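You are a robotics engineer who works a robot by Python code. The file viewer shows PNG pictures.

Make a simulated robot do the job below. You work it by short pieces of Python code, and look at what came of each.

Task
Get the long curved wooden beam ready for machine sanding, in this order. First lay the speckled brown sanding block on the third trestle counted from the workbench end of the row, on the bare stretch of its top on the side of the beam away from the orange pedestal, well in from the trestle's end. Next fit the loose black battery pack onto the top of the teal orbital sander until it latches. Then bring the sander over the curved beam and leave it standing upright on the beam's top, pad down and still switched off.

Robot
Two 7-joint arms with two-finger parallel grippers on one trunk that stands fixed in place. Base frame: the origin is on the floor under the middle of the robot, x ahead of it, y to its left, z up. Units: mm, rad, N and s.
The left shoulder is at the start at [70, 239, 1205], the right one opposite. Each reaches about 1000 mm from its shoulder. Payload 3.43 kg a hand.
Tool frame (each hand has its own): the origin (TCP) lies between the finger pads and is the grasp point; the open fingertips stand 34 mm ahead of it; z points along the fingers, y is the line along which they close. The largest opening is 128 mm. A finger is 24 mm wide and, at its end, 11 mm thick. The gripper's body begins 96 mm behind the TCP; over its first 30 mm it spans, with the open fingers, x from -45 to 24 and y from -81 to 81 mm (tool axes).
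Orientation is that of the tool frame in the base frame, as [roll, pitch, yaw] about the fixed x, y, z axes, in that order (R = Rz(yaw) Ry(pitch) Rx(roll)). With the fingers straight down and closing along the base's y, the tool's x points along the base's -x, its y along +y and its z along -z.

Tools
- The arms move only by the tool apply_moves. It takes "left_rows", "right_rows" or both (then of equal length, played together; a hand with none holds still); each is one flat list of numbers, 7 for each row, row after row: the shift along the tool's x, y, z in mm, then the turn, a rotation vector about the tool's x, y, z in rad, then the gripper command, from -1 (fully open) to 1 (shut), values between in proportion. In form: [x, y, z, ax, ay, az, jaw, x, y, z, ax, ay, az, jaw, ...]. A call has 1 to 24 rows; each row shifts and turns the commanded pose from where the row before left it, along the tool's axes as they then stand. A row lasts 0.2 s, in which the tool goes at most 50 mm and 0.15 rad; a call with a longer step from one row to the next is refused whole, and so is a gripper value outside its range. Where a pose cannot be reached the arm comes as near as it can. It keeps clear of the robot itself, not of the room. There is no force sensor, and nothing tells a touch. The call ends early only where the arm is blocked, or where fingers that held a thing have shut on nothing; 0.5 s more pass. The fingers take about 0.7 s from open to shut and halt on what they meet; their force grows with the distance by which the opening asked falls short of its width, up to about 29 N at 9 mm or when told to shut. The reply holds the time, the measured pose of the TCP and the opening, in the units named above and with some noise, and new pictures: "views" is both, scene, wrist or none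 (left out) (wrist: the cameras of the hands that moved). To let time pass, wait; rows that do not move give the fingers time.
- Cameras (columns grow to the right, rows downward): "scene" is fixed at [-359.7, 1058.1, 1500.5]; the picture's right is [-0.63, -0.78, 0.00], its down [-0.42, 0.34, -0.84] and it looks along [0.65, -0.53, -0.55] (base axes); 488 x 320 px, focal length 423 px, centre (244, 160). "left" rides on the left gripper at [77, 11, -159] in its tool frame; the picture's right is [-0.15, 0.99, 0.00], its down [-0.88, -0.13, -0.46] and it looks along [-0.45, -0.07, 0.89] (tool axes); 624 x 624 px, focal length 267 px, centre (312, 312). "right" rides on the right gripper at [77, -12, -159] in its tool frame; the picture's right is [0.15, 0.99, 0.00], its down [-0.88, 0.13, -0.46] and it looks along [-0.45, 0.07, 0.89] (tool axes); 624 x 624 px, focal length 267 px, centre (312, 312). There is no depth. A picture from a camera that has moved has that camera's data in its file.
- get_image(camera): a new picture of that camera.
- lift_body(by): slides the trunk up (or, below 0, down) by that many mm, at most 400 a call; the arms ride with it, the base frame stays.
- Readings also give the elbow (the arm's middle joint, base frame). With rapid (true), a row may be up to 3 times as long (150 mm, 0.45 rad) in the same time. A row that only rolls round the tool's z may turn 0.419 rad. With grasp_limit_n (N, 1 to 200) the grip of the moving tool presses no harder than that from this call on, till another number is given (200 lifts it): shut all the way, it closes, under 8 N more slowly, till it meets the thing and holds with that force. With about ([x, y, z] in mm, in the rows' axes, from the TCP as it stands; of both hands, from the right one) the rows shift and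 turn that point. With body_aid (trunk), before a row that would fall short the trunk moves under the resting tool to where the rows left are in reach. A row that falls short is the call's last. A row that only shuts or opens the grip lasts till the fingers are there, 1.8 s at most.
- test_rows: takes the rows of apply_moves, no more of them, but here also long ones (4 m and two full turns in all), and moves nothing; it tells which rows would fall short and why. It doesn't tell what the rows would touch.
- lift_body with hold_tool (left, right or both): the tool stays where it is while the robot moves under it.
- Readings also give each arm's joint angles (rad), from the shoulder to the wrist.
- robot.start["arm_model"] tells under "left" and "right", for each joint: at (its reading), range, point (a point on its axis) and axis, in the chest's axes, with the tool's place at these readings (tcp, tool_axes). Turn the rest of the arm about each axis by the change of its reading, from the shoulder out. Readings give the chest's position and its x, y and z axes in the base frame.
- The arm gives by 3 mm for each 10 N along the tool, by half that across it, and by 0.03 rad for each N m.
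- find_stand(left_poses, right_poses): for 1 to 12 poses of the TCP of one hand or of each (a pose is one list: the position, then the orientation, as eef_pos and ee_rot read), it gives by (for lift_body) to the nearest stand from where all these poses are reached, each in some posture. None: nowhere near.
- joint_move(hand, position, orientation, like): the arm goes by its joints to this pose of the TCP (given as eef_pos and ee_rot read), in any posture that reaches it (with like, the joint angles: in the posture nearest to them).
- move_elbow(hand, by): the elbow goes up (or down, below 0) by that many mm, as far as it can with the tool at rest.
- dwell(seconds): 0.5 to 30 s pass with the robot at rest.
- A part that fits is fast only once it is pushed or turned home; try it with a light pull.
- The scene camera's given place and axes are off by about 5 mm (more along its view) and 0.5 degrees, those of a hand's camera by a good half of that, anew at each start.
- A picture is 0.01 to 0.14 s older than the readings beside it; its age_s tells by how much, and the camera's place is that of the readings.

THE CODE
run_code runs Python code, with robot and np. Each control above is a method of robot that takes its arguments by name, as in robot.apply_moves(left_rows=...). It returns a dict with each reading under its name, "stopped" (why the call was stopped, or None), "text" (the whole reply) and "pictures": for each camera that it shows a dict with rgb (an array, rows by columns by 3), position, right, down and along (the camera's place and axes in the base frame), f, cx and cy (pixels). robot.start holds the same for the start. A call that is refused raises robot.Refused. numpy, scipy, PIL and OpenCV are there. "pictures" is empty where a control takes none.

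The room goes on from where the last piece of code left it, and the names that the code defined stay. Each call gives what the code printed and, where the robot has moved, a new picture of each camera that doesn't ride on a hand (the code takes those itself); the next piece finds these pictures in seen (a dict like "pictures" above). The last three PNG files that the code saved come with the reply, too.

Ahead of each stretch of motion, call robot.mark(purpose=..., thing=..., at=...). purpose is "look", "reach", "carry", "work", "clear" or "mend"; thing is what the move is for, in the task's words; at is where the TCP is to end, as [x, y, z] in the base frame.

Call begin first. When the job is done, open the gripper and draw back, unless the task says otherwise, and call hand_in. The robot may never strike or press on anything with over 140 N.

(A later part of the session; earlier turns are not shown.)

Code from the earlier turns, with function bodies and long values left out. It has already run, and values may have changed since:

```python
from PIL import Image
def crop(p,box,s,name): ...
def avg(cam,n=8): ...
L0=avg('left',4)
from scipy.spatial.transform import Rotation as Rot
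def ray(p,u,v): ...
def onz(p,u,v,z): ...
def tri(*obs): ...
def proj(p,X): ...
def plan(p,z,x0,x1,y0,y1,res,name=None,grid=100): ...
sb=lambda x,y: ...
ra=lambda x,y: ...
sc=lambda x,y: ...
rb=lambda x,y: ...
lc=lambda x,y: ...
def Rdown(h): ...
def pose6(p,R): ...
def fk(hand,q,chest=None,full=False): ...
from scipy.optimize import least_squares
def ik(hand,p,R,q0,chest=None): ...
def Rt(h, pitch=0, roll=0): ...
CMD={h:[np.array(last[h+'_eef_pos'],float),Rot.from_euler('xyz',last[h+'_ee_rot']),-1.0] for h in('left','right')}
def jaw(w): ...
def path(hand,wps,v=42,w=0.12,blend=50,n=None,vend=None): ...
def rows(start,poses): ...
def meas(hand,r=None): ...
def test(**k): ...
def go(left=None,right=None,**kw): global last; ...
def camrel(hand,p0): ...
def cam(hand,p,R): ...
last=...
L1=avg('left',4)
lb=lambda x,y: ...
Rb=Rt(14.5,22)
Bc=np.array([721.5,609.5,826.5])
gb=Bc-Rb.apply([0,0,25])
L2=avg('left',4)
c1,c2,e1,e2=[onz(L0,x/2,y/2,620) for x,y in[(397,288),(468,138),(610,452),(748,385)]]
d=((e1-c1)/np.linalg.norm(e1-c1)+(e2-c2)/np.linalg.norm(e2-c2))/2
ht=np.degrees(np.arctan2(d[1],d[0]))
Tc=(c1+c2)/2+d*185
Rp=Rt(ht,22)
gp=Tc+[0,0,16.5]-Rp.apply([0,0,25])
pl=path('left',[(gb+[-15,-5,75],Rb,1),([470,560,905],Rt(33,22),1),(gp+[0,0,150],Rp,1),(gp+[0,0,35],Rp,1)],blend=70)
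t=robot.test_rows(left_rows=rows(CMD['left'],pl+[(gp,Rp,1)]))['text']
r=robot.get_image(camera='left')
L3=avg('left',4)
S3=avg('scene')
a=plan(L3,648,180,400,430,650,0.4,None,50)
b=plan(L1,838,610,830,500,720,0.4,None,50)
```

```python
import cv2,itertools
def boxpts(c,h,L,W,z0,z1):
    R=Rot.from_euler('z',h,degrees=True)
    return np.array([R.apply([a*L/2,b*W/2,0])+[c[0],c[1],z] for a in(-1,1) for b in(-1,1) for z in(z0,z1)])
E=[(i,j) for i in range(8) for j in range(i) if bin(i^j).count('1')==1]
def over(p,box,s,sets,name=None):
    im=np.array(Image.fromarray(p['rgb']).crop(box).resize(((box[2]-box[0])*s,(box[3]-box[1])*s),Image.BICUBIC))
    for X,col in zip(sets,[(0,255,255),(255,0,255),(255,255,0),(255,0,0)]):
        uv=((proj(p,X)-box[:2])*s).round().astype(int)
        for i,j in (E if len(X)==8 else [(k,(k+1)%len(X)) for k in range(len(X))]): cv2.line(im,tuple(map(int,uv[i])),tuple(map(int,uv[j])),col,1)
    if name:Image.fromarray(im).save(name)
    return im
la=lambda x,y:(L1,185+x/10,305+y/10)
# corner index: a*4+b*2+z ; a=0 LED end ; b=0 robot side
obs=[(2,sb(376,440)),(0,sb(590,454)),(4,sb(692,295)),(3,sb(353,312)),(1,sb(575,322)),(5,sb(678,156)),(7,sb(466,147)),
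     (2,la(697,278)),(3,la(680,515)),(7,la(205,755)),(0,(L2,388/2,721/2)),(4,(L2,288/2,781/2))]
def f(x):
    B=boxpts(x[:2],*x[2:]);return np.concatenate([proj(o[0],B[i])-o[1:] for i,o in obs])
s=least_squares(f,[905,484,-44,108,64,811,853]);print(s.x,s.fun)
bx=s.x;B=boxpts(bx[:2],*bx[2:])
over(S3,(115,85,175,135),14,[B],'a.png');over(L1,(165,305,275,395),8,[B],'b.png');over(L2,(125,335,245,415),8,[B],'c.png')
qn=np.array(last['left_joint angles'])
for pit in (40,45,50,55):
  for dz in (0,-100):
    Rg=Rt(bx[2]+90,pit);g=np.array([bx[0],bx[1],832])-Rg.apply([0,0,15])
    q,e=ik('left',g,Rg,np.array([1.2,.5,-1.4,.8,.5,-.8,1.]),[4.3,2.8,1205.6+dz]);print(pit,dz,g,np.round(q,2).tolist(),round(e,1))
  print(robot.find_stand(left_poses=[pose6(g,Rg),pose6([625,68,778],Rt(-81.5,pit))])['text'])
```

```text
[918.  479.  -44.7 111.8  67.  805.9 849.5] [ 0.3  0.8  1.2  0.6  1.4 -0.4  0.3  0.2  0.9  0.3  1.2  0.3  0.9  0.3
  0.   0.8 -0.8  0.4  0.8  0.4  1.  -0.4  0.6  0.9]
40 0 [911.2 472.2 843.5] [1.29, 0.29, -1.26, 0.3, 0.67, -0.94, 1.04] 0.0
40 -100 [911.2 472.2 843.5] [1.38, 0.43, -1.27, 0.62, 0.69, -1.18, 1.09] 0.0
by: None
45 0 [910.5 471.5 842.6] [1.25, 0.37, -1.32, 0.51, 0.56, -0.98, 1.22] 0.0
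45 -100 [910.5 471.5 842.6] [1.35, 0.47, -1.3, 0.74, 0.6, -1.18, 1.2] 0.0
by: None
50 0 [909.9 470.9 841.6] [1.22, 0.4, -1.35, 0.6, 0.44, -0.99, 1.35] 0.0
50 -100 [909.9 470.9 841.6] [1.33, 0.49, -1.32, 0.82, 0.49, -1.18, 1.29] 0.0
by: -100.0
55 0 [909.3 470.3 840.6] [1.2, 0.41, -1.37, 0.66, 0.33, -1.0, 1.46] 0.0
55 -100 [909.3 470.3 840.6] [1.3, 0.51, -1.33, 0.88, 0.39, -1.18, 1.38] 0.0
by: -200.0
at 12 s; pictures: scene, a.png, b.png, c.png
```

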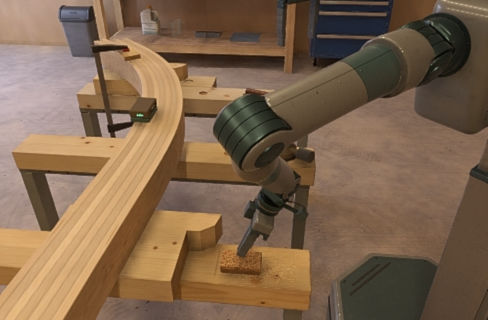

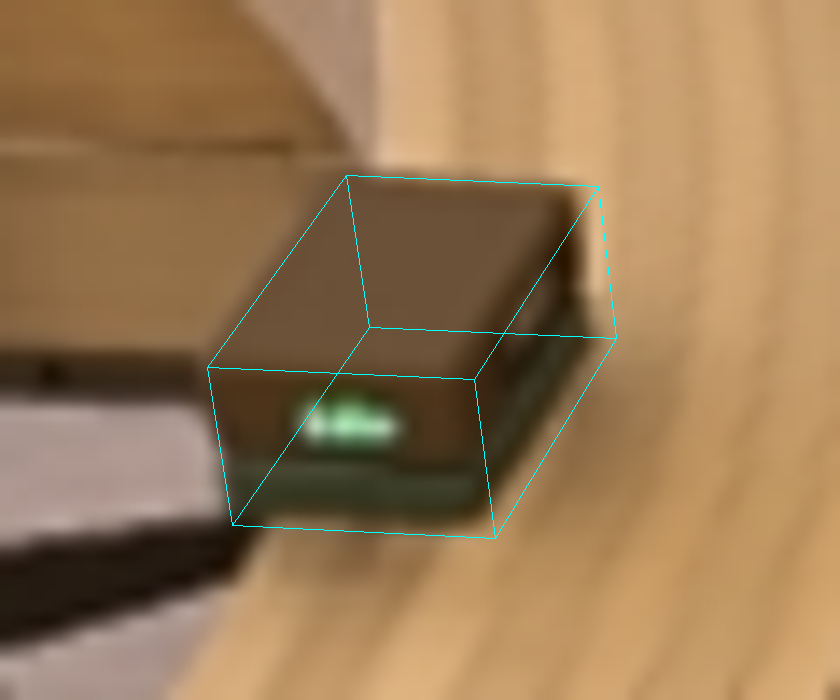

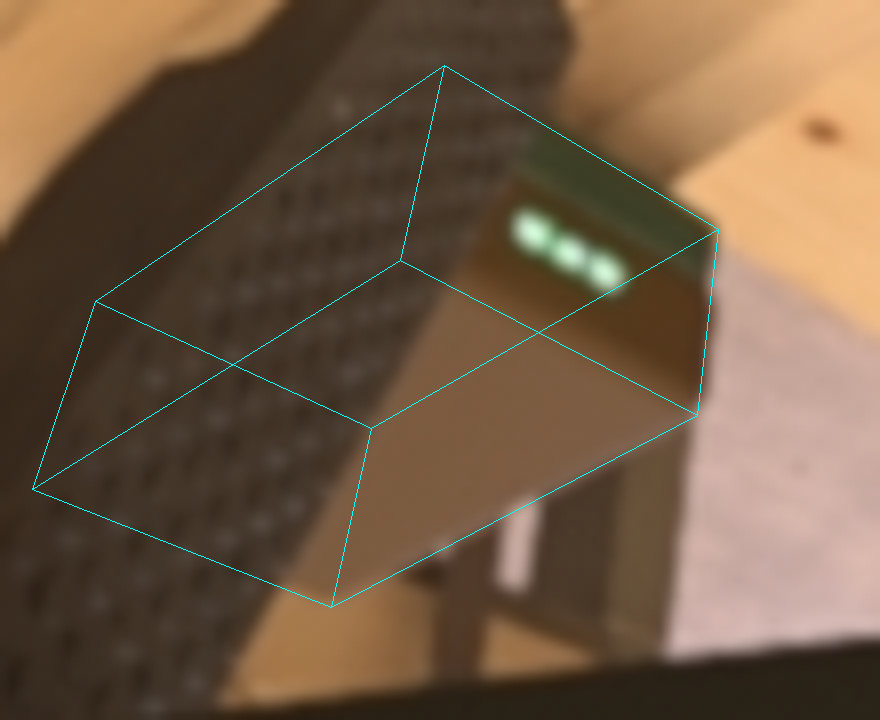

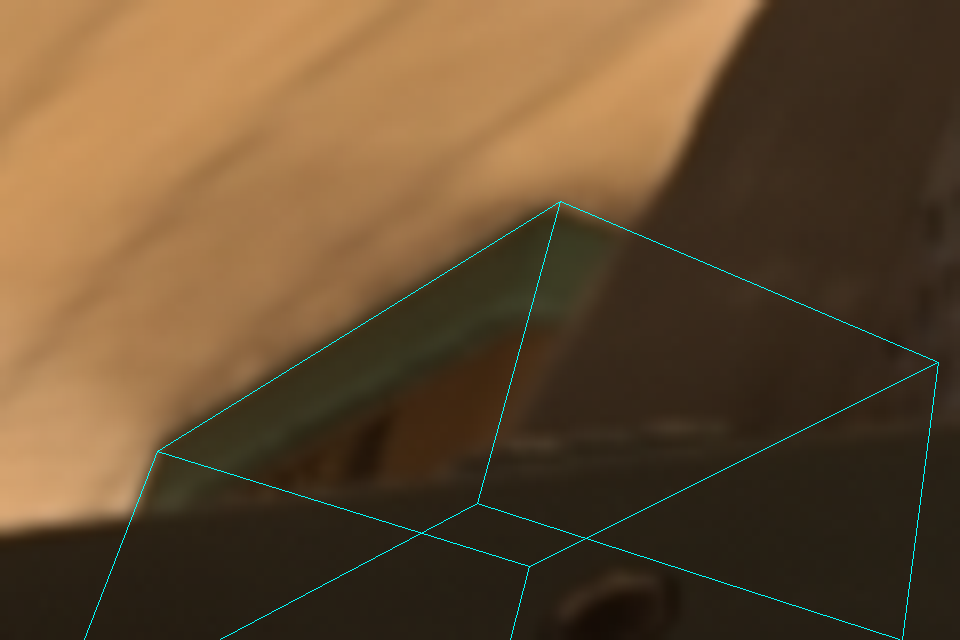

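```python
CMD['left']=[*meas('left'),1.0]
p0,R0_=CMD['left'][:2]
for pit in (42,46,50,55):
    Rg=Rt(45.5,pit);g=np.array([914,481,832])-Rg.apply([0,0,12]);pre=g-Rg.apply([0,0,100])
    Rs=Rt(-81.5,pit);gs=np.array([628,57,768])-Rs.apply([0,0,12])
    print(pit,g,pre)
    test(left=[(p0+[0,0,150],R0_,0),(np.array([560,440,930]),Rt(45,35),-1),(pre,Rg,-1),(g,Rg,-1),(g+[-10,-10,50],Rg,1),(np.array([740,280,890]),Rt(-15,pit),1),(gs+[0,0,60],Rs,1),(gs,Rs,1)])
```

```text
42 [908.4 475.3 840.9] [861.5 427.5 915.2]
left hand would fall short: row 1, 2 (row 1: joint 4 at its end (1 is at the shoulder); short by 10.0 mm and 0.0 rad; another posture of the arm reaches the last pose; with body_aid the robot looks for a place from which the rows are in reach)
46 [907.9 474.8 840.3] [857.5 423.5 909.8]
left hand would fall short: row 1, 2 (row 1: joint 4 at its end (1 is at the shoulder); short by 10.0 mm and 0.0 rad; another posture of the arm reaches the last pose; with body_aid the robot looks for a place from which the rows are in reach)
50 [907.6 474.4 839.7] [853.9 419.8 904. ]
left hand would fall short: row 1, 2 (row 1: joint 4 at its end (1 is at the shoulder); short by 10.0 mm and 0.0 rad; another posture of the arm reaches the last pose; with body_aid the robot looks for a place from which the rows are in reach)
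55 [907.1 474.  838.9] [849.7 415.6 896.2]
left hand would fall short: row 1, 2 (row 1: joint 4 at its end (1 is at the shoulder); short by 10.0 mm and 0.0 rad; another posture of the arm reaches the last pose; with body_aid the robot looks for a place from which the rows are in reach)
at 12 s; pictures: scene
```

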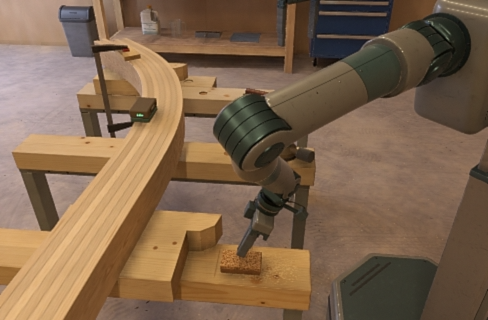

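```python
for pit in (42,46,50,55):
    Rg=Rt(45.5,pit);g=np.array([914,481,832])-Rg.apply([0,0,12]);pre=g-Rg.apply([0,0,100])
    Rs=Rt(-81.5,pit);gs=np.array([628,57,768])-Rs.apply([0,0,12])
    print(pit,g,pre)
    W=[(np.array([325,520,780]),R0_,0),(np.array([640,420,910]),Rt(45,35),-1),(pre,Rg,-1),(g,Rg,-1),(g+[-10,-10,50],Rg,1),(np.array([740,280,890]),Rt(-15,pit),1),(gs+[0,0,60],Rs,1),(gs,Rs,1)]
    test(left=W)
q=qn.copy()
pit=50
Rg=Rt(45.5,pit);g=np.array([914,481,832])-Rg.apply([0,0,12]);pre=g-Rg.apply([0,0,100])
Rs=Rt(-81.5,pit);gs=np.array([628,57,768])-Rs.apply([0,0,12])
W=[(np.array([325,520,780]),R0_,0),(np.array([640,420,910]),Rt(45,35),-1),(pre,Rg,-1),(g,Rg,-1),(g+[-10,-10,50],Rg,1),(np.array([740,280,890]),Rt(-15,pit),1),(gs+[0,0,60],Rs,1),(gs,Rs,1)]
for p,R,j in path('left',W):
    q,e=ik('left',p,R,q);pts=fk('left',q,full=True)[2];print(p.round(),np.round(q,2).tolist(),round(e,1),pts[3].round(),pts[5].round())
```

```text
42 [908.4 475.3 840.9] [861.5 427.5 915.2]
every row is in reach
46 [907.9 474.8 840.3] [857.5 423.5 909.8]
every row is in reach
50 [907.6 474.4 839.7] [853.9 419.8 904. ]
every row is in reach
55 [907.1 474.  838.9] [849.7 415.6 896.2]
every row is in reach
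[281. 533. 709.] [0.51, 1.55, -1.59, 2.27, 0.24, -1.0, 2.13] 0.0 [  89.  668. 1171.] [218. 471. 928.]
[298. 528. 737.] [0.56, 1.58, -1.54, 2.32, 0.34, -1.04, 2.06] 0.0 [  86.  668. 1182.] [235. 466. 956.]
[323. 520. 768.] [0.62, 1.59, -1.48, 2.36, 0.46, -1.11, 1.98] 0.0 [  87.  669. 1187.] [259. 458. 986.]
[354. 511. 791.] [0.68, 1.56, -1.42, 2.37, 0.56, -1.19, 1.92] 0.0 [  98.  668. 1179.] [ 287.  446. 1008.]
[390. 499. 807.] [0.74, 1.49, -1.37, 2.35, 0.62, -1.29, 1.89] 0.0 [ 120.  664. 1162.] [ 320.  430. 1021.]
[427. 488. 822.] [0.8, 1.42, -1.33, 2.32, 0.66, -1.38, 1.85] 0.0 [ 146.  658. 1144.] [ 353.  415. 1034.]
[464. 476. 837.] [0.87, 1.34, -1.3, 2.28, 0.7, -1.46, 1.82] 0.0 [ 174.  650. 1129.] [ 386.  399. 1046.]
[500. 464. 852.] [0.92, 1.26, -1.28, 2.23, 0.72, -1.53, 1.79] 0.0 [ 204.  638. 1117.] [ 419.  383. 1058.]
[537. 453. 868.] [0.98, 1.18, -1.26, 2.16, 0.73, -1.59, 1.76] 0.0 [ 235.  624. 1108.] [ 452.  368. 1070.]
[574. 441. 883.] [1.03, 1.1, -1.25, 2.09, 0.73, -1.63, 1.73] 0.0 [ 265.  608. 1102.] [ 485.  352. 1082.]
[611. 430. 897.] [1.08, 1.03, -1.25, 2.01, 0.72, -1.66, 1.7] 0.0 [ 294.  590. 1099.] [ 518.  337. 1093.]
[650. 422. 906.] [1.12, 0.95, -1.26, 1.91, 0.69, -1.67, 1.66] 0.0 [ 321.  571. 1097.] [ 552.  324. 1098.]
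[690. 420. 909.] [1.15, 0.88, -1.28, 1.79, 0.64, -1.64, 1.62] 0.0 [ 344.  552. 1094.] [ 587.  316. 1093.]
[732. 420. 907.] [1.17, 0.81, -1.3, 1.66, 0.58, -1.59, 1.59] 0.0 [ 366.  530. 1092.] [ 622.  309. 1084.]
[773. 420. 906.] [1.2, 0.74, -1.32, 1.51, 0.52, -1.53, 1.55] 0.0 [ 387.  506. 1090.] [ 657.  303. 1075.]
[815. 420. 905.] [1.22, 0.66, -1.33, 1.35, 0.47, -1.45, 1.52] 0.0 [ 408.  478. 1089.] [ 693.  297. 1065.]
[850. 427. 895.] [1.23, 0.59, -1.35, 1.17, 0.44, -1.35, 1.49] 0.0 [ 425.  452. 1087.] [ 725.  300. 1050.]
[877. 444. 876.] [1.22, 0.53, -1.35, 0.98, 0.43, -1.22, 1.45] 0.0 [ 436.  427. 1081.] [ 751.  315. 1027.]
[899. 466. 851.] [1.22, 0.45, -1.35, 0.75, 0.44, -1.07, 1.4] 0.0 [ 448.  398. 1075.] [ 772.  337. 1003.]
[902. 469. 866.] [1.24, 0.46, -1.35, 0.75, 0.45, -1.08, 1.37] 0.0 [ 449.  401. 1083.] [ 776.  340. 1018.]
[890. 456. 889.] [1.25, 0.53, -1.35, 0.94, 0.46, -1.16, 1.38] 0.0 [ 437.  431. 1090.] [ 757.  333. 1041.]
[873. 435. 890.] [1.22, 0.62, -1.36, 1.13, 0.46, -1.17, 1.37] 0.0 [ 419.  461. 1087.] [ 727.  329. 1041.]
[855. 415. 890.] [1.21, 0.68, -1.37, 1.28, 0.46, -1.14, 1.34] 0.0 [ 402.  485. 1086.] [ 698.  326. 1042.]
[837. 394. 890.] [1.19, 0.74, -1.38, 1.41, 0.47, -1.11, 1.31] 0.0 [ 387.  504. 1087.] [ 670.  325. 1042.]
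[820. 373. 890.] [1.18, 0.79, -1.39, 1.51, 0.48, -1.06, 1.26] 0.0 [ 374.  520. 1088.] [ 645.  325. 1042.]
[802. 352. 890.] [1.18, 0.83, -1.41, 1.6, 0.5, -1.0, 1.21] 0.0 [ 361.  534. 1091.] [ 623.  325. 1042.]
[784. 332. 890.] [1.17, 0.87, -1.42, 1.68, 0.52, -0.94, 1.15] 0.0 [ 351.  545. 1093.] [ 603.  326. 1042.]
[766. 311. 890.] [1.18, 0.9, -1.44, 1.74, 0.54, -0.87, 1.08] 0.0 [ 342.  554. 1097.] [ 586.  327. 1042.]
[749. 290. 889.] [1.18, 0.92, -1.47, 1.79, 0.58, -0.81, 1.01] 0.0 [ 336.  561. 1101.] [ 572.  327. 1041.]
[735. 269. 887.] [1.19, 0.93, -1.5, 1.82, 0.62, -0.74, 0.93] 0.0 [ 333.  564. 1104.] [ 563.  326. 1038.]
[723. 247. 882.] [1.21, 0.93, -1.54, 1.83, 0.68, -0.66, 0.83] 0.0 [ 333.  565. 1107.] [ 559.  323. 1033.]
[711. 225. 876.] [1.23, 0.93, -1.59, 1.83, 0.75, -0.58, 0.72] 0.0 [ 337.  563. 1112.] [ 557.  320. 1028.]
[699. 203. 871.] [1.28, 0.91, -1.66, 1.82, 0.86, -0.49, 0.58] 0.0 [ 344.  559. 1119.] [ 558.  316. 1022.]
[688. 181. 865.] [1.33, 0.89, -1.76, 1.8, 0.99, -0.4, 0.42] 0.0 [ 355.  553. 1131.] [ 561.  310. 1017.]
[676. 160. 859.] [1.4, 0.86, -1.87, 1.78, 1.19, -0.31, 0.2] 0.0 [ 369.  543. 1145.] [ 566.  303. 1011.]
[665. 138. 854.] [1.39, 0.83, -1.87, 1.76, 1.48, -0.31, -0.15] 0.0 [ 377.  534. 1141.] [ 573.  293. 1006.]
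[653. 116. 848.] [1.32, 0.8, -1.77, 1.72, 1.7, -0.39, -0.46] 0.0 [ 380.  525. 1121.] [ 581.  281. 1000.]
[641.  94. 843.] [1.27, 0.77, -1.7, 1.69, 1.82, -0.47, -0.67] 0.0 [ 385.  514. 1103.] [589. 267. 995.]
[631.  74. 835.] [1.23, 0.73, -1.65, 1.65, 1.9, -0.55, -0.82] 0.0 [ 392.  500. 1088.] [597. 251. 986.]
[627.  66. 811.] [1.18, 0.7, -1.63, 1.6, 1.93, -0.57, -0.91] 0.0 [ 393.  490. 1070.] [600. 245. 963.]
[627.  66. 788.] [1.14, 0.68, -1.62, 1.56, 1.94, -0.56, -0.96] 0.0 [ 390.  484. 1055.] [600. 245. 939.]
[627.  66. 776.] [1.11, 0.67, -1.61, 1.54, 1.95, -0.56, -0.99] 0.0 [ 389.  480. 1047.] [600. 245. 927.]
at 12 s; pictures: scene
```

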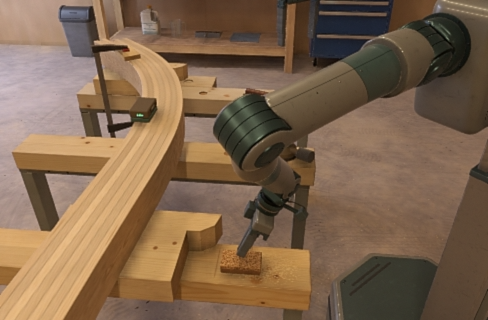

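```python
pit=45
Rg=Rt(45.5,pit);g=np.array([914,481,832])-Rg.apply([0,0,12]);pre=g-Rg.apply([0,0,105])
pl=path('left',[(np.array([318,520,780]),R0_,0.5),(np.array([640,420,915]),Rt(45,35),-1),(pre,Rg,-1)],blend=70)
t=robot.test_rows(left_rows=rows(CMD['left'],pl))['text'];print(t,len(pl))
if 'every row' in t:
    robot.mark(purpose='reach',thing='loose black battery pack',at=g.tolist())
    go(left=pl,grasp_limit_n=200)
    L4=avg('left',4);crop(L4,(0,0,624,624),2,'a.png');crop(L4,(230,200,400,340),7,'b.png')
```

```text
every row is in reach 19
t: 16.3
left_eef_pos: [857.4, 425.3, 914.8]
left_ee_rot: [3.14, 0.781, -2.342]
left_gripper_width: 126.8
left_joint angles: [1.257, 0.579, -1.283, 1.147, 0.517, -1.396, 1.407]
left_elbow: [428.5, 448.9, 1099.1]
right_eef_pos: [600.4, 49.3, 1099.4]
right_ee_rot: [-3.14, -0.002, 3.141]
right_gripper_width: 127.8
right_joint angles: [1.888, 0.145, -1.674, 1.477, -1.257, 1.548, -1.829]
right_elbow: [480.0, -269.9, 1335.6]
left joints allow a turn about the tool's z of: [4.712, -2.618]
trunk travel left (down, up): [-685.0, 255.0]
chest position: [6.6, 2.4, 1204.7]
chest axes: [[1.0, 0.0, -0.0049], [0.0, 1.0, -0.0013], [0.0049, 0.0013, 1.0]]
left err [1.4 3.3 0.1] [-0.1  0.2  0.4]
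at 16 s; pictures: scene, a.png, b.png
```

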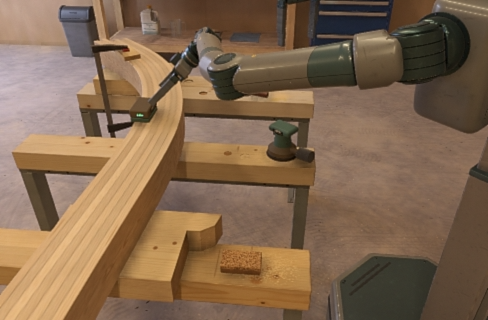

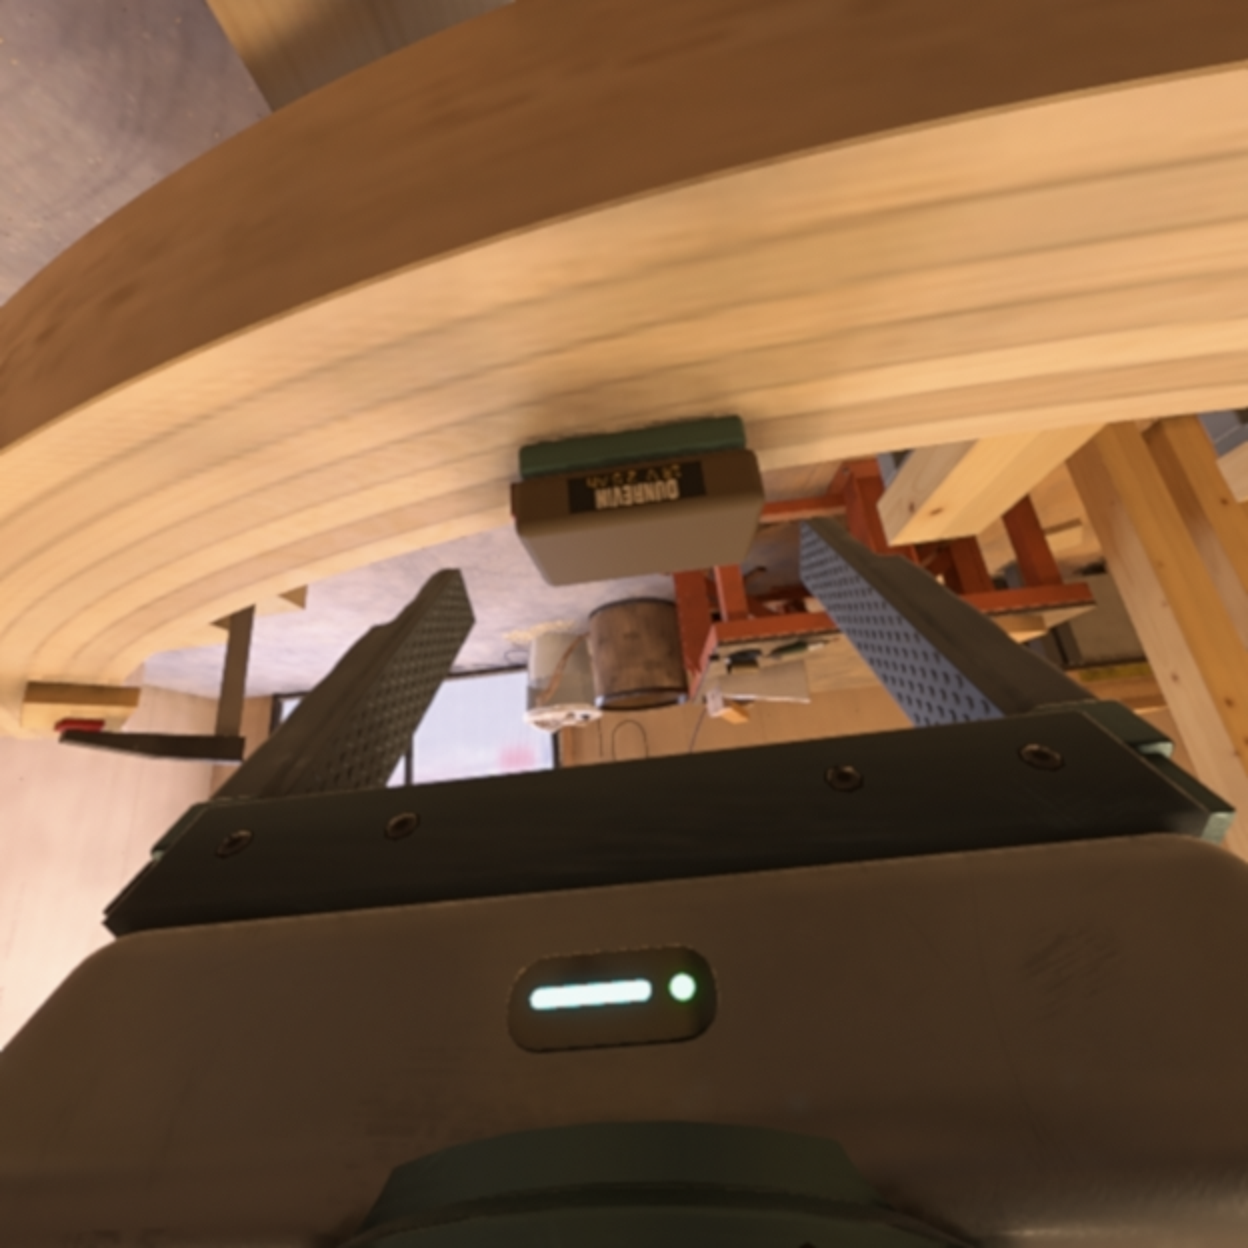

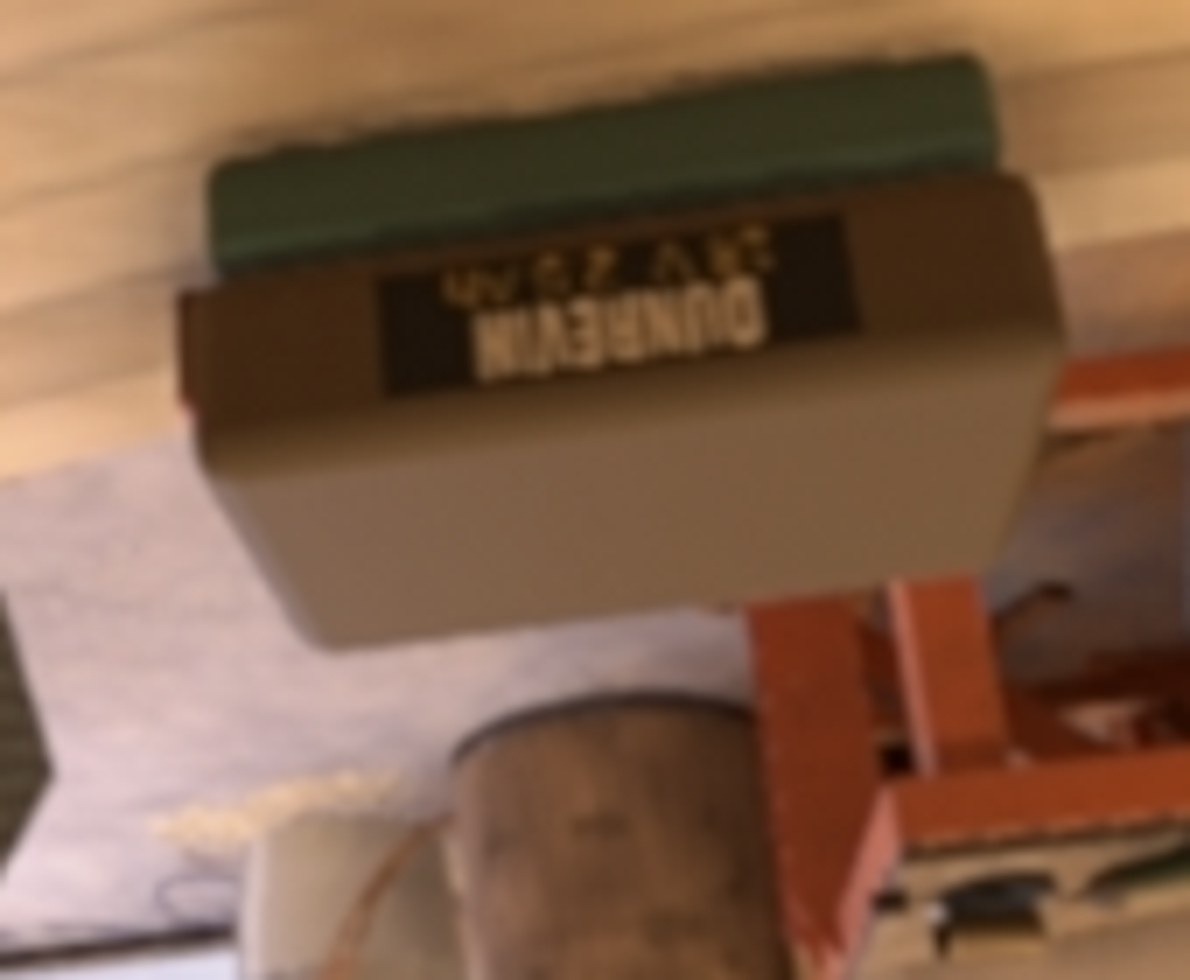

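```python
l4=lambda x,y:(L4,230+x/7,200+y/7)
l2=lambda x,y:(L2,125+x/8,335+y/8)
of=[(0,l4(985,48)),(4,l4(205,165)),(1,l4(1003,150)),(5,l4(210,262)),(2,la(697,278)),(3,la(690,345)),(0,l2(555,205)),(4,l2(155,450)),(1,l2(527,305))]
ob=[(0,l4(1025,165)),(1,l4(1070,345)),(5,l4(196,480)),(7,l4(325,657)),(3,l4(992,572)),(3,la(680,515)),(7,la(205,755))]
def f(x):
    F=boxpts(x[:2],x[2],x[3],x[4],x[5],x[6]);B=boxpts(x[:2]+x[10]*np.array([np.cos(np.radians(x[2])),np.sin(np.radians(x[2]))]),x[2],x[7],x[8],x[6],x[9])
    return np.concatenate([proj(o[0],F[i])-o[1:] for i,o in of]+[proj(o[0],B[i])-o[1:] for i,o in ob])
s=least_squares(f,[912,482,-44,102,68,808,820,110,64,851,0]);print(s.x,s.fun);bt=s.x
F=boxpts(bt[:2],*bt[2:7]);B=boxpts(bt[:2]+bt[10]*np.array([.713,-.7]),bt[2],bt[7],bt[8],bt[6],bt[9])
over(L4,(230,200,400,340),7,[F,B],'a.png')
Image.fromarray(np.hstack([plan(p,808,550,1100,250,800,0.9,None,50) for p in(L2,L4)])).save('b.png')
# block near-bottom corners, from the two hand pictures
print(tri(lb(668,25),(L2,712/2,415/2)),tri(lb(218,90),(L2,510/2,444/2)))
print(tri(lb(716,712),(L2,720/2,686/2)),tri(lb(358,757),(L2,580/2,701/2)))
u=np.array([np.cos(np.radians(bt[2])),np.sin(np.radians(bt[2])),0]);v=np.array([-u[1],u[0],0])
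for pit in (55,60):
 for mis in (3,6,9):
  for dz in (-150,-220):
    Rg=Rt(bt[2]+mis,pit);g=np.array([bt[0],bt[1],838])-8*u-20*v-Rg.apply([0,0,14])
    q,e=ik('left',g,Rg,np.array([1.4,.7,-1.4,.5,1.5,.3,0.]),[6.6,2.4,1204.6+dz]);print(pit,mis,dz,g,np.round(q,2).tolist(),round(e,1),robot.find_stand(left_poses=[pose6(g,Rg)])['text'])
```

```text
[903.1 483.2 -45.2 103.8  65.9 811.9 826.9 108.6  64.5 856.2  -0.1] [-0.   1.8  0.   0.8  0.3  0.9 -0.   0.7  0.2 -0.6  0.   0.6 -0.7 -1.3
 -0.3 -1.6 -0.8 -1.1 -0.2 -1.1 -0.6  1.5  0.9 -1.2 -1.7  0.6  0.8  0.1
  0.  -0.7  0.8 -0.7]
(array([643.1, 619.1, 850.7]), [0.7, 0.7]) (array([690.4, 564.8, 787.1]), [1.1, 1.1])
(array([760.9, 651.9, 843.8]), [0.7, 0.7]) (array([783.5, 594.2, 837.3]), [1.9, 1.9])
55 3 -150 [874.8 482.5 846. ] [1.35, 0.69, -1.06, 0.45, 2.05, -1.13, -1.23] 0.0 by: None
55 3 -220 [874.8 482.5 846. ] [1.45, 0.72, -1.11, 0.51, 2.03, -1.17, -1.12] 0.0 by: None
55 6 -150 [874.4 482.1 846. ] [1.32, 0.75, -1.1, 0.6, 2.05, -1.03, -1.11] 0.0 by: None
55 6 -220 [874.4 482.1 846. ] [1.44, 0.77, -1.15, 0.64, 2.03, -1.08, -1.01] 0.0 by: None
55 9 -150 [874.1 481.6 846. ] [1.31, 0.79, -1.14, 0.71, 2.03, -0.95, -1.01] 0.0 by: None
55 9 -220 [874.1 481.6 846. ] [1.43, 0.81, -1.19, 0.74, 2.01, -1.0, -0.91] 0.0 by: None
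60 3 -150 [874.3 483.  845. ] [1.63, 0.65, -2.55, 0.47, 0.48, 1.01, 1.49] 0.0 by: None
60 3 -220 [874.3 483.  845. ] [1.4, 0.75, -1.05, 0.56, 2.08, -1.13, -1.16] 0.0 by: None
60 6 -150 [873.9 482.5 845. ] [1.69, 0.69, -2.55, 0.62, 0.47, 0.88, 1.48] 0.0 by: None
60 6 -220 [873.9 482.5 845. ] [1.38, 0.8, -1.08, 0.68, 2.08, -1.03, -1.06] 0.0 by: None
60 9 -150 [873.5 482.  845. ] [1.73, 0.72, -2.55, 0.73, 0.46, 0.77, 1.48] 0.0 by: None
60 9 -220 [873.5 482.  845. ] [1.37, 0.84, -1.12, 0.78, 2.06, -0.95, -0.96] 0.0 by: None
at 16 s; pictures: scene, a.png, b.png
```

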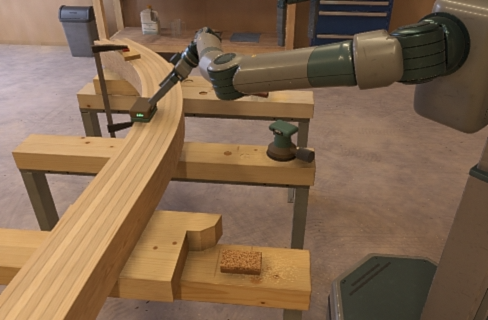

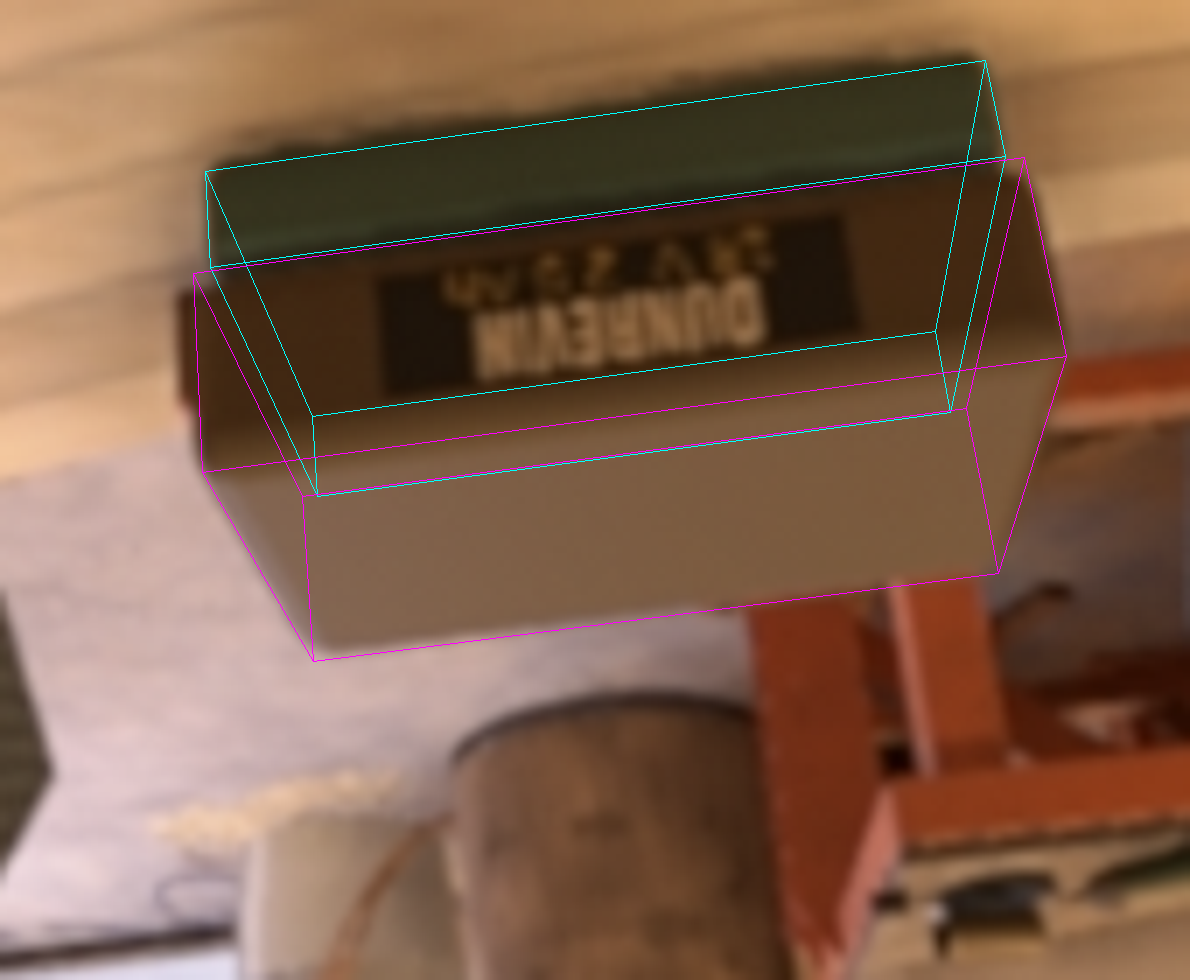

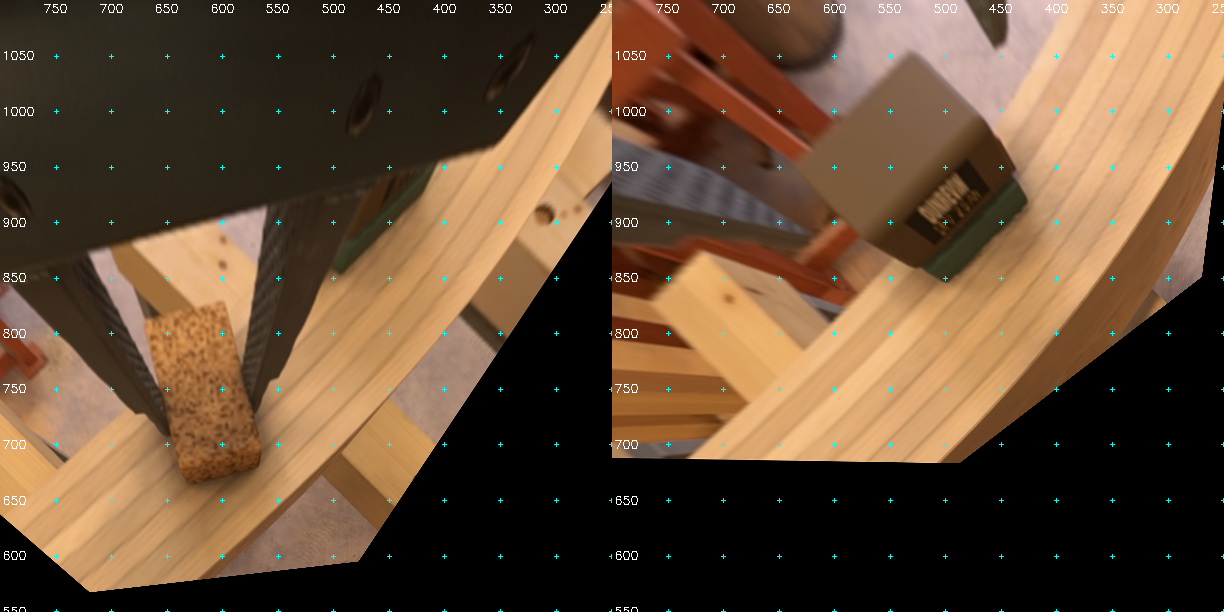

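```python
Cb=np.array([903.5,483,847.])
def sidegrip(mis,pit,clear=8):
    a=np.radians(mis);vt=33+clear-64*np.cos(a)+37*np.sin(a)
    return Cb-12*u+vt*v,Rt(bt[2]+mis,pit)
for pit in (58,):
  for mis in (5,8,11,14):
    g,Rg=sidegrip(mis,pit);pre=g-Rg.apply([0,0,45])+[0,0,45]
    print(pit,mis,g,pre,[np.round(ik('left',g,Rg,np.array([1.3,.75,-1.1,.6,2,-1,-1.]),[6.6,2.4,1204.6+dz])[0][3],2) for dz in(0,-80,-150)])
    test(left=[(pre,Rg,-1),(g,Rg,-1),(g+[-10,-10,50],Rg,1),(np.array([740,280,890]),Rt(-15,pit),1),(np.array([616,55,840]),Rt(8.5,pit),1),(np.array([616,55,775]),Rt(8.5,pit),1)])
```

```text
58 5 [881.2 477.8 847. ] [852.1 502.4 915.8] [np.float64(0.17), np.float64(0.26), np.float64(0.52)]
left hand would fall short: row 2, 3 (row 2: the arm is stretched; short by 53.0 mm and 0.0 rad; another posture of the arm reaches the last pose; with body_aid the robot looks for a place from which the rows are in reach)
58 8 [882.8 479.4 847. ] [852.4 502.5 915.8] [np.float64(0.17), np.float64(0.46), np.float64(0.62)]
left hand would fall short: row 2 (row 2: the arm is stretched; short by 29.0 mm and 0.0 rad; another posture of the arm reaches the last pose; with body_aid the robot looks for a place from which the rows are in reach)
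58 11 [884.6 481.1 847. ] [853.  502.6 915.8] [np.float64(0.17), np.float64(0.57), np.float64(0.7)]
left hand would fall short: row 2 (row 2: the arm is stretched; short by 14.0 mm and 0.0 rad; another posture of the arm reaches the last pose; with body_aid the robot looks for a place from which the rows are in reach)
58 14 [886.4 483.  847. ] [853.8 502.8 915.8] [np.float64(0.28), np.float64(0.65), np.float64(0.76)]
every row is in reach
at 16 s; pictures: scene
```

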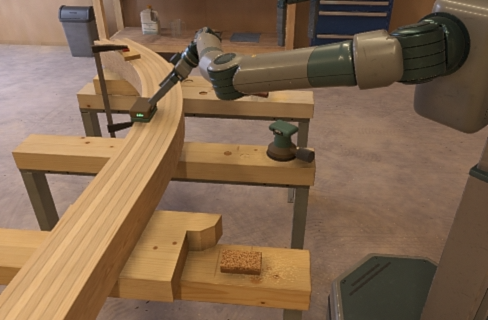

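```python
pit=58;g,Rg=sidegrip(6,pit);pre=g-Rg.apply([0,0,40])+[0,0,45]
robot.mark(purpose='reach',thing='loose black battery pack',at=g.tolist())
last=robot.lift_body(by=-150,hold_tool='both');print(last['text'])
pl=path('left',[(pre,Rg,-1)],w=0.14)
t=robot.test_rows(left_rows=rows(CMD['left'],pl+[(g,Rg,-1)]))['text'];print(t,len(pl))
if 'every row' in t and np.linalg.norm(meas('left')[0]-CMD['left'][0])<8:
    go(left=pl)
    L5=avg('left',4);crop(L5,(0,0,624,624),2,'a.png');over(L5,(250,190,420,350),7,[F,B],'b.png')
```

```text
t: 19.1
left_eef_pos: [856.7, 425.0, 916.0]
left_ee_rot: [-3.141, 0.779, -2.341]
left_gripper_width: 126.8
left_joint angles: [1.457, 0.597, -1.243, 1.197, 0.621, -1.576, 1.281]
left_elbow: [438.7, 453.9, 1020.5]
right_eef_pos: [599.8, 49.2, 1100.6]
right_ee_rot: [-3.14, -0.002, 3.141]
right_gripper_width: 127.8
right_joint angles: [2.068, 0.089, -1.571, 1.239, -1.114, 1.766, -1.948]
right_elbow: [445.5, -244.3, 1260.9]
trunk travel left (down, up): [-535.0, 405.0]
chest position: [5.8, 1.1, 1054.1]
chest axes: [[1.0, 0.0, -0.005], [0.0, 1.0, -0.0013], [0.005, 0.0013, 1.0]]
every row is in reach 13
t: 22.2
left_eef_pos: [857.3, 501.3, 915.3]
left_ee_rot: [-3.139, 1.013, 2.463]
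left_gripper_width: 126.8
left_joint angles: [1.312, 0.824, -0.894, 0.744, 1.895, -1.11, -0.993]
left_elbow: [376.5, 536.0, 998.9]
right_eef_pos: [599.6, 48.9, 1100.2]
right_ee_rot: [-3.14, -0.002, 3.141]
right_gripper_width: 127.8
right_joint angles: [2.066, 0.093, -1.573, 1.244, -1.115, 1.763, -1.946]
right_elbow: [448.9, -248.2, 1258.5]
left joints allow a turn about the tool's z of: [1.92, -4.014]
trunk travel left (down, up): [-535.0, 405.0]
chest position: [5.0, 0.6, 1054.9]
chest axes: [[1.0, 0.0, -0.0046], [0.0, 1.0, -0.002], [0.0046, 0.002, 1.0]]
left err [1.9 1.5 2.1] [-0.1  0.   0.2]
at 22 s; pictures: scene, a.png, b.png
```

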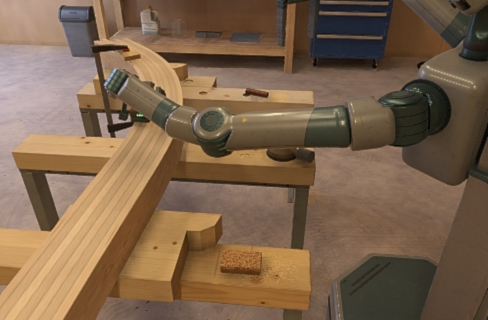

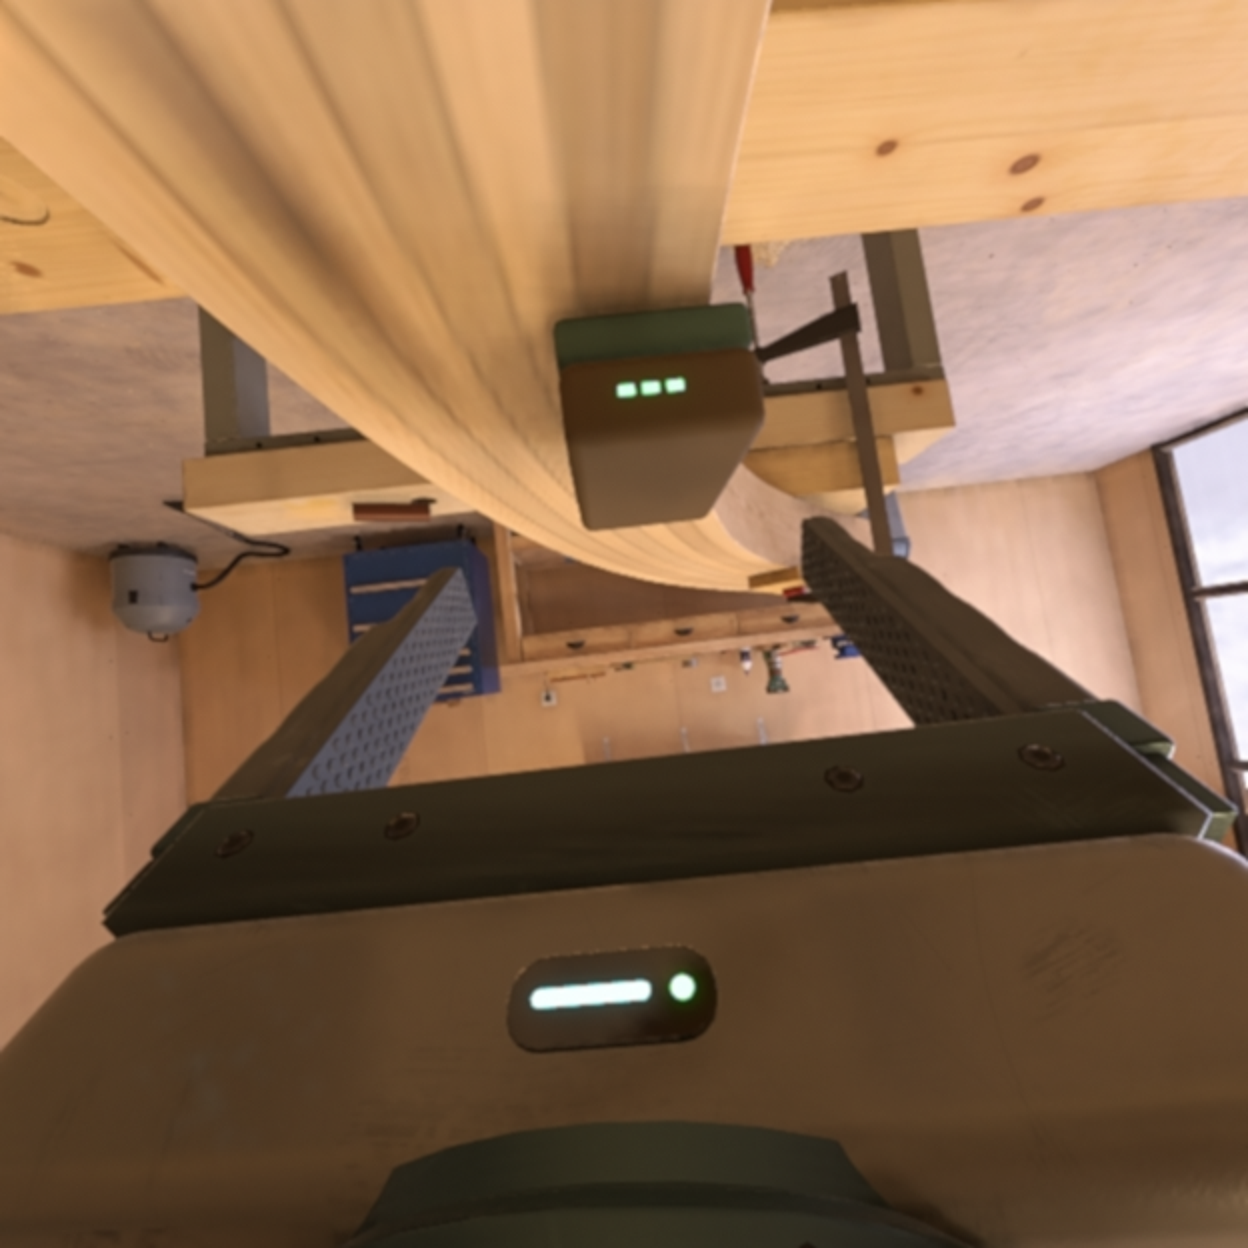

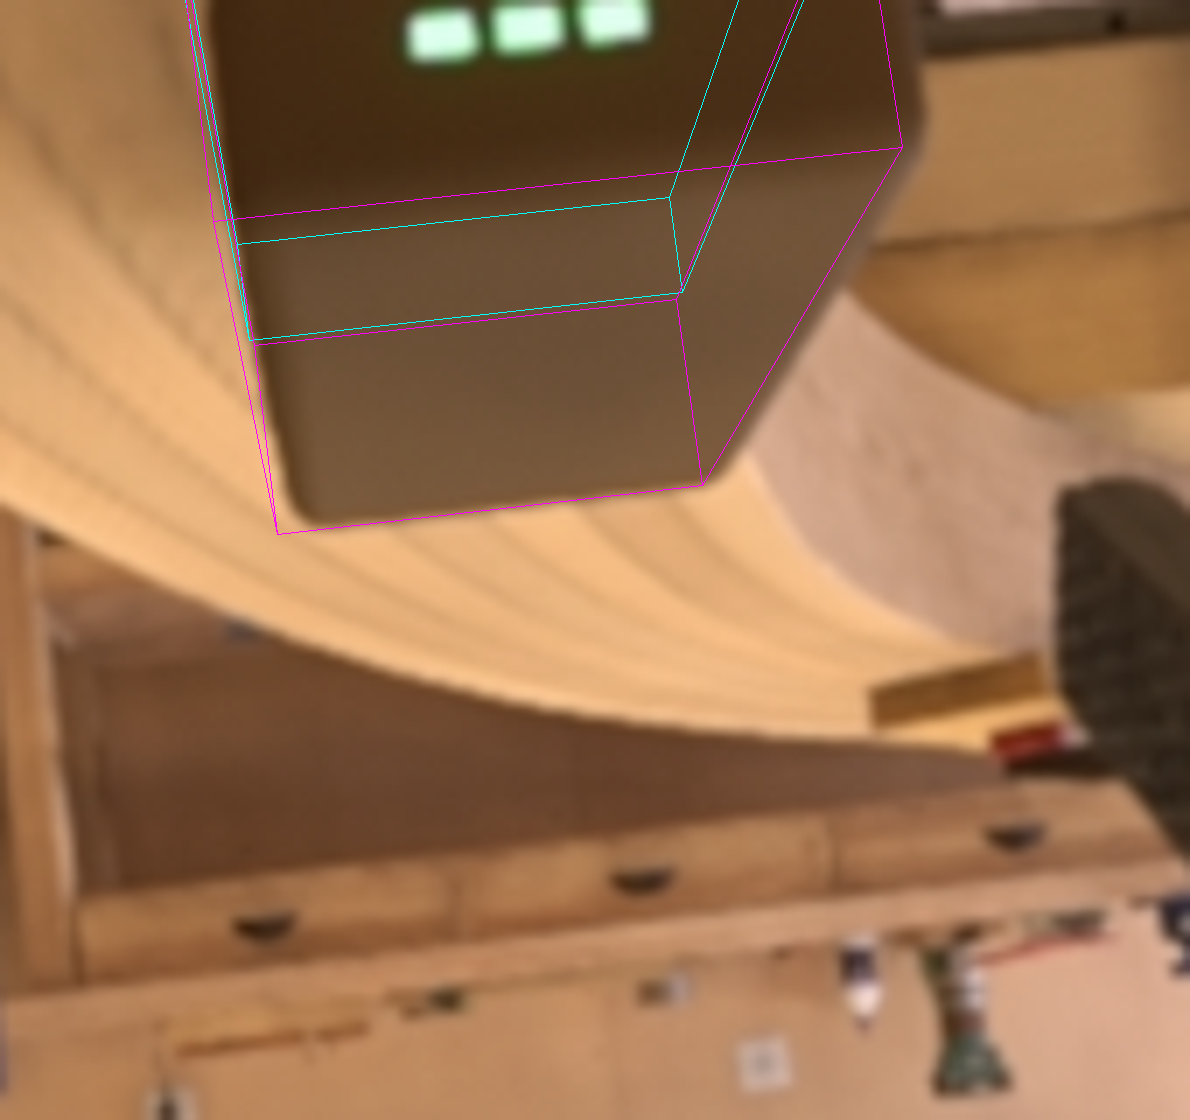

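```python
p,R=meas('left')
fing=[np.array([p+R.apply([a*12,sg*(63.4+b*11),z]) for a in(-1,1) for b in(0,1) for z in(-60,34)]) for sg in(-1,1)]
over(L5,(140,230,520,410),4,fing,'a.png')
over(L5,(260,135,400,275),8,[F,B],'b.png')
Image.fromarray(np.hstack([plan(p,811,650,1100,300,700,0.7,None,50) for p in(L5,L4)])).save('c.png')
```

```text
at 22 s; pictures: a.png, b.png, c.png
```

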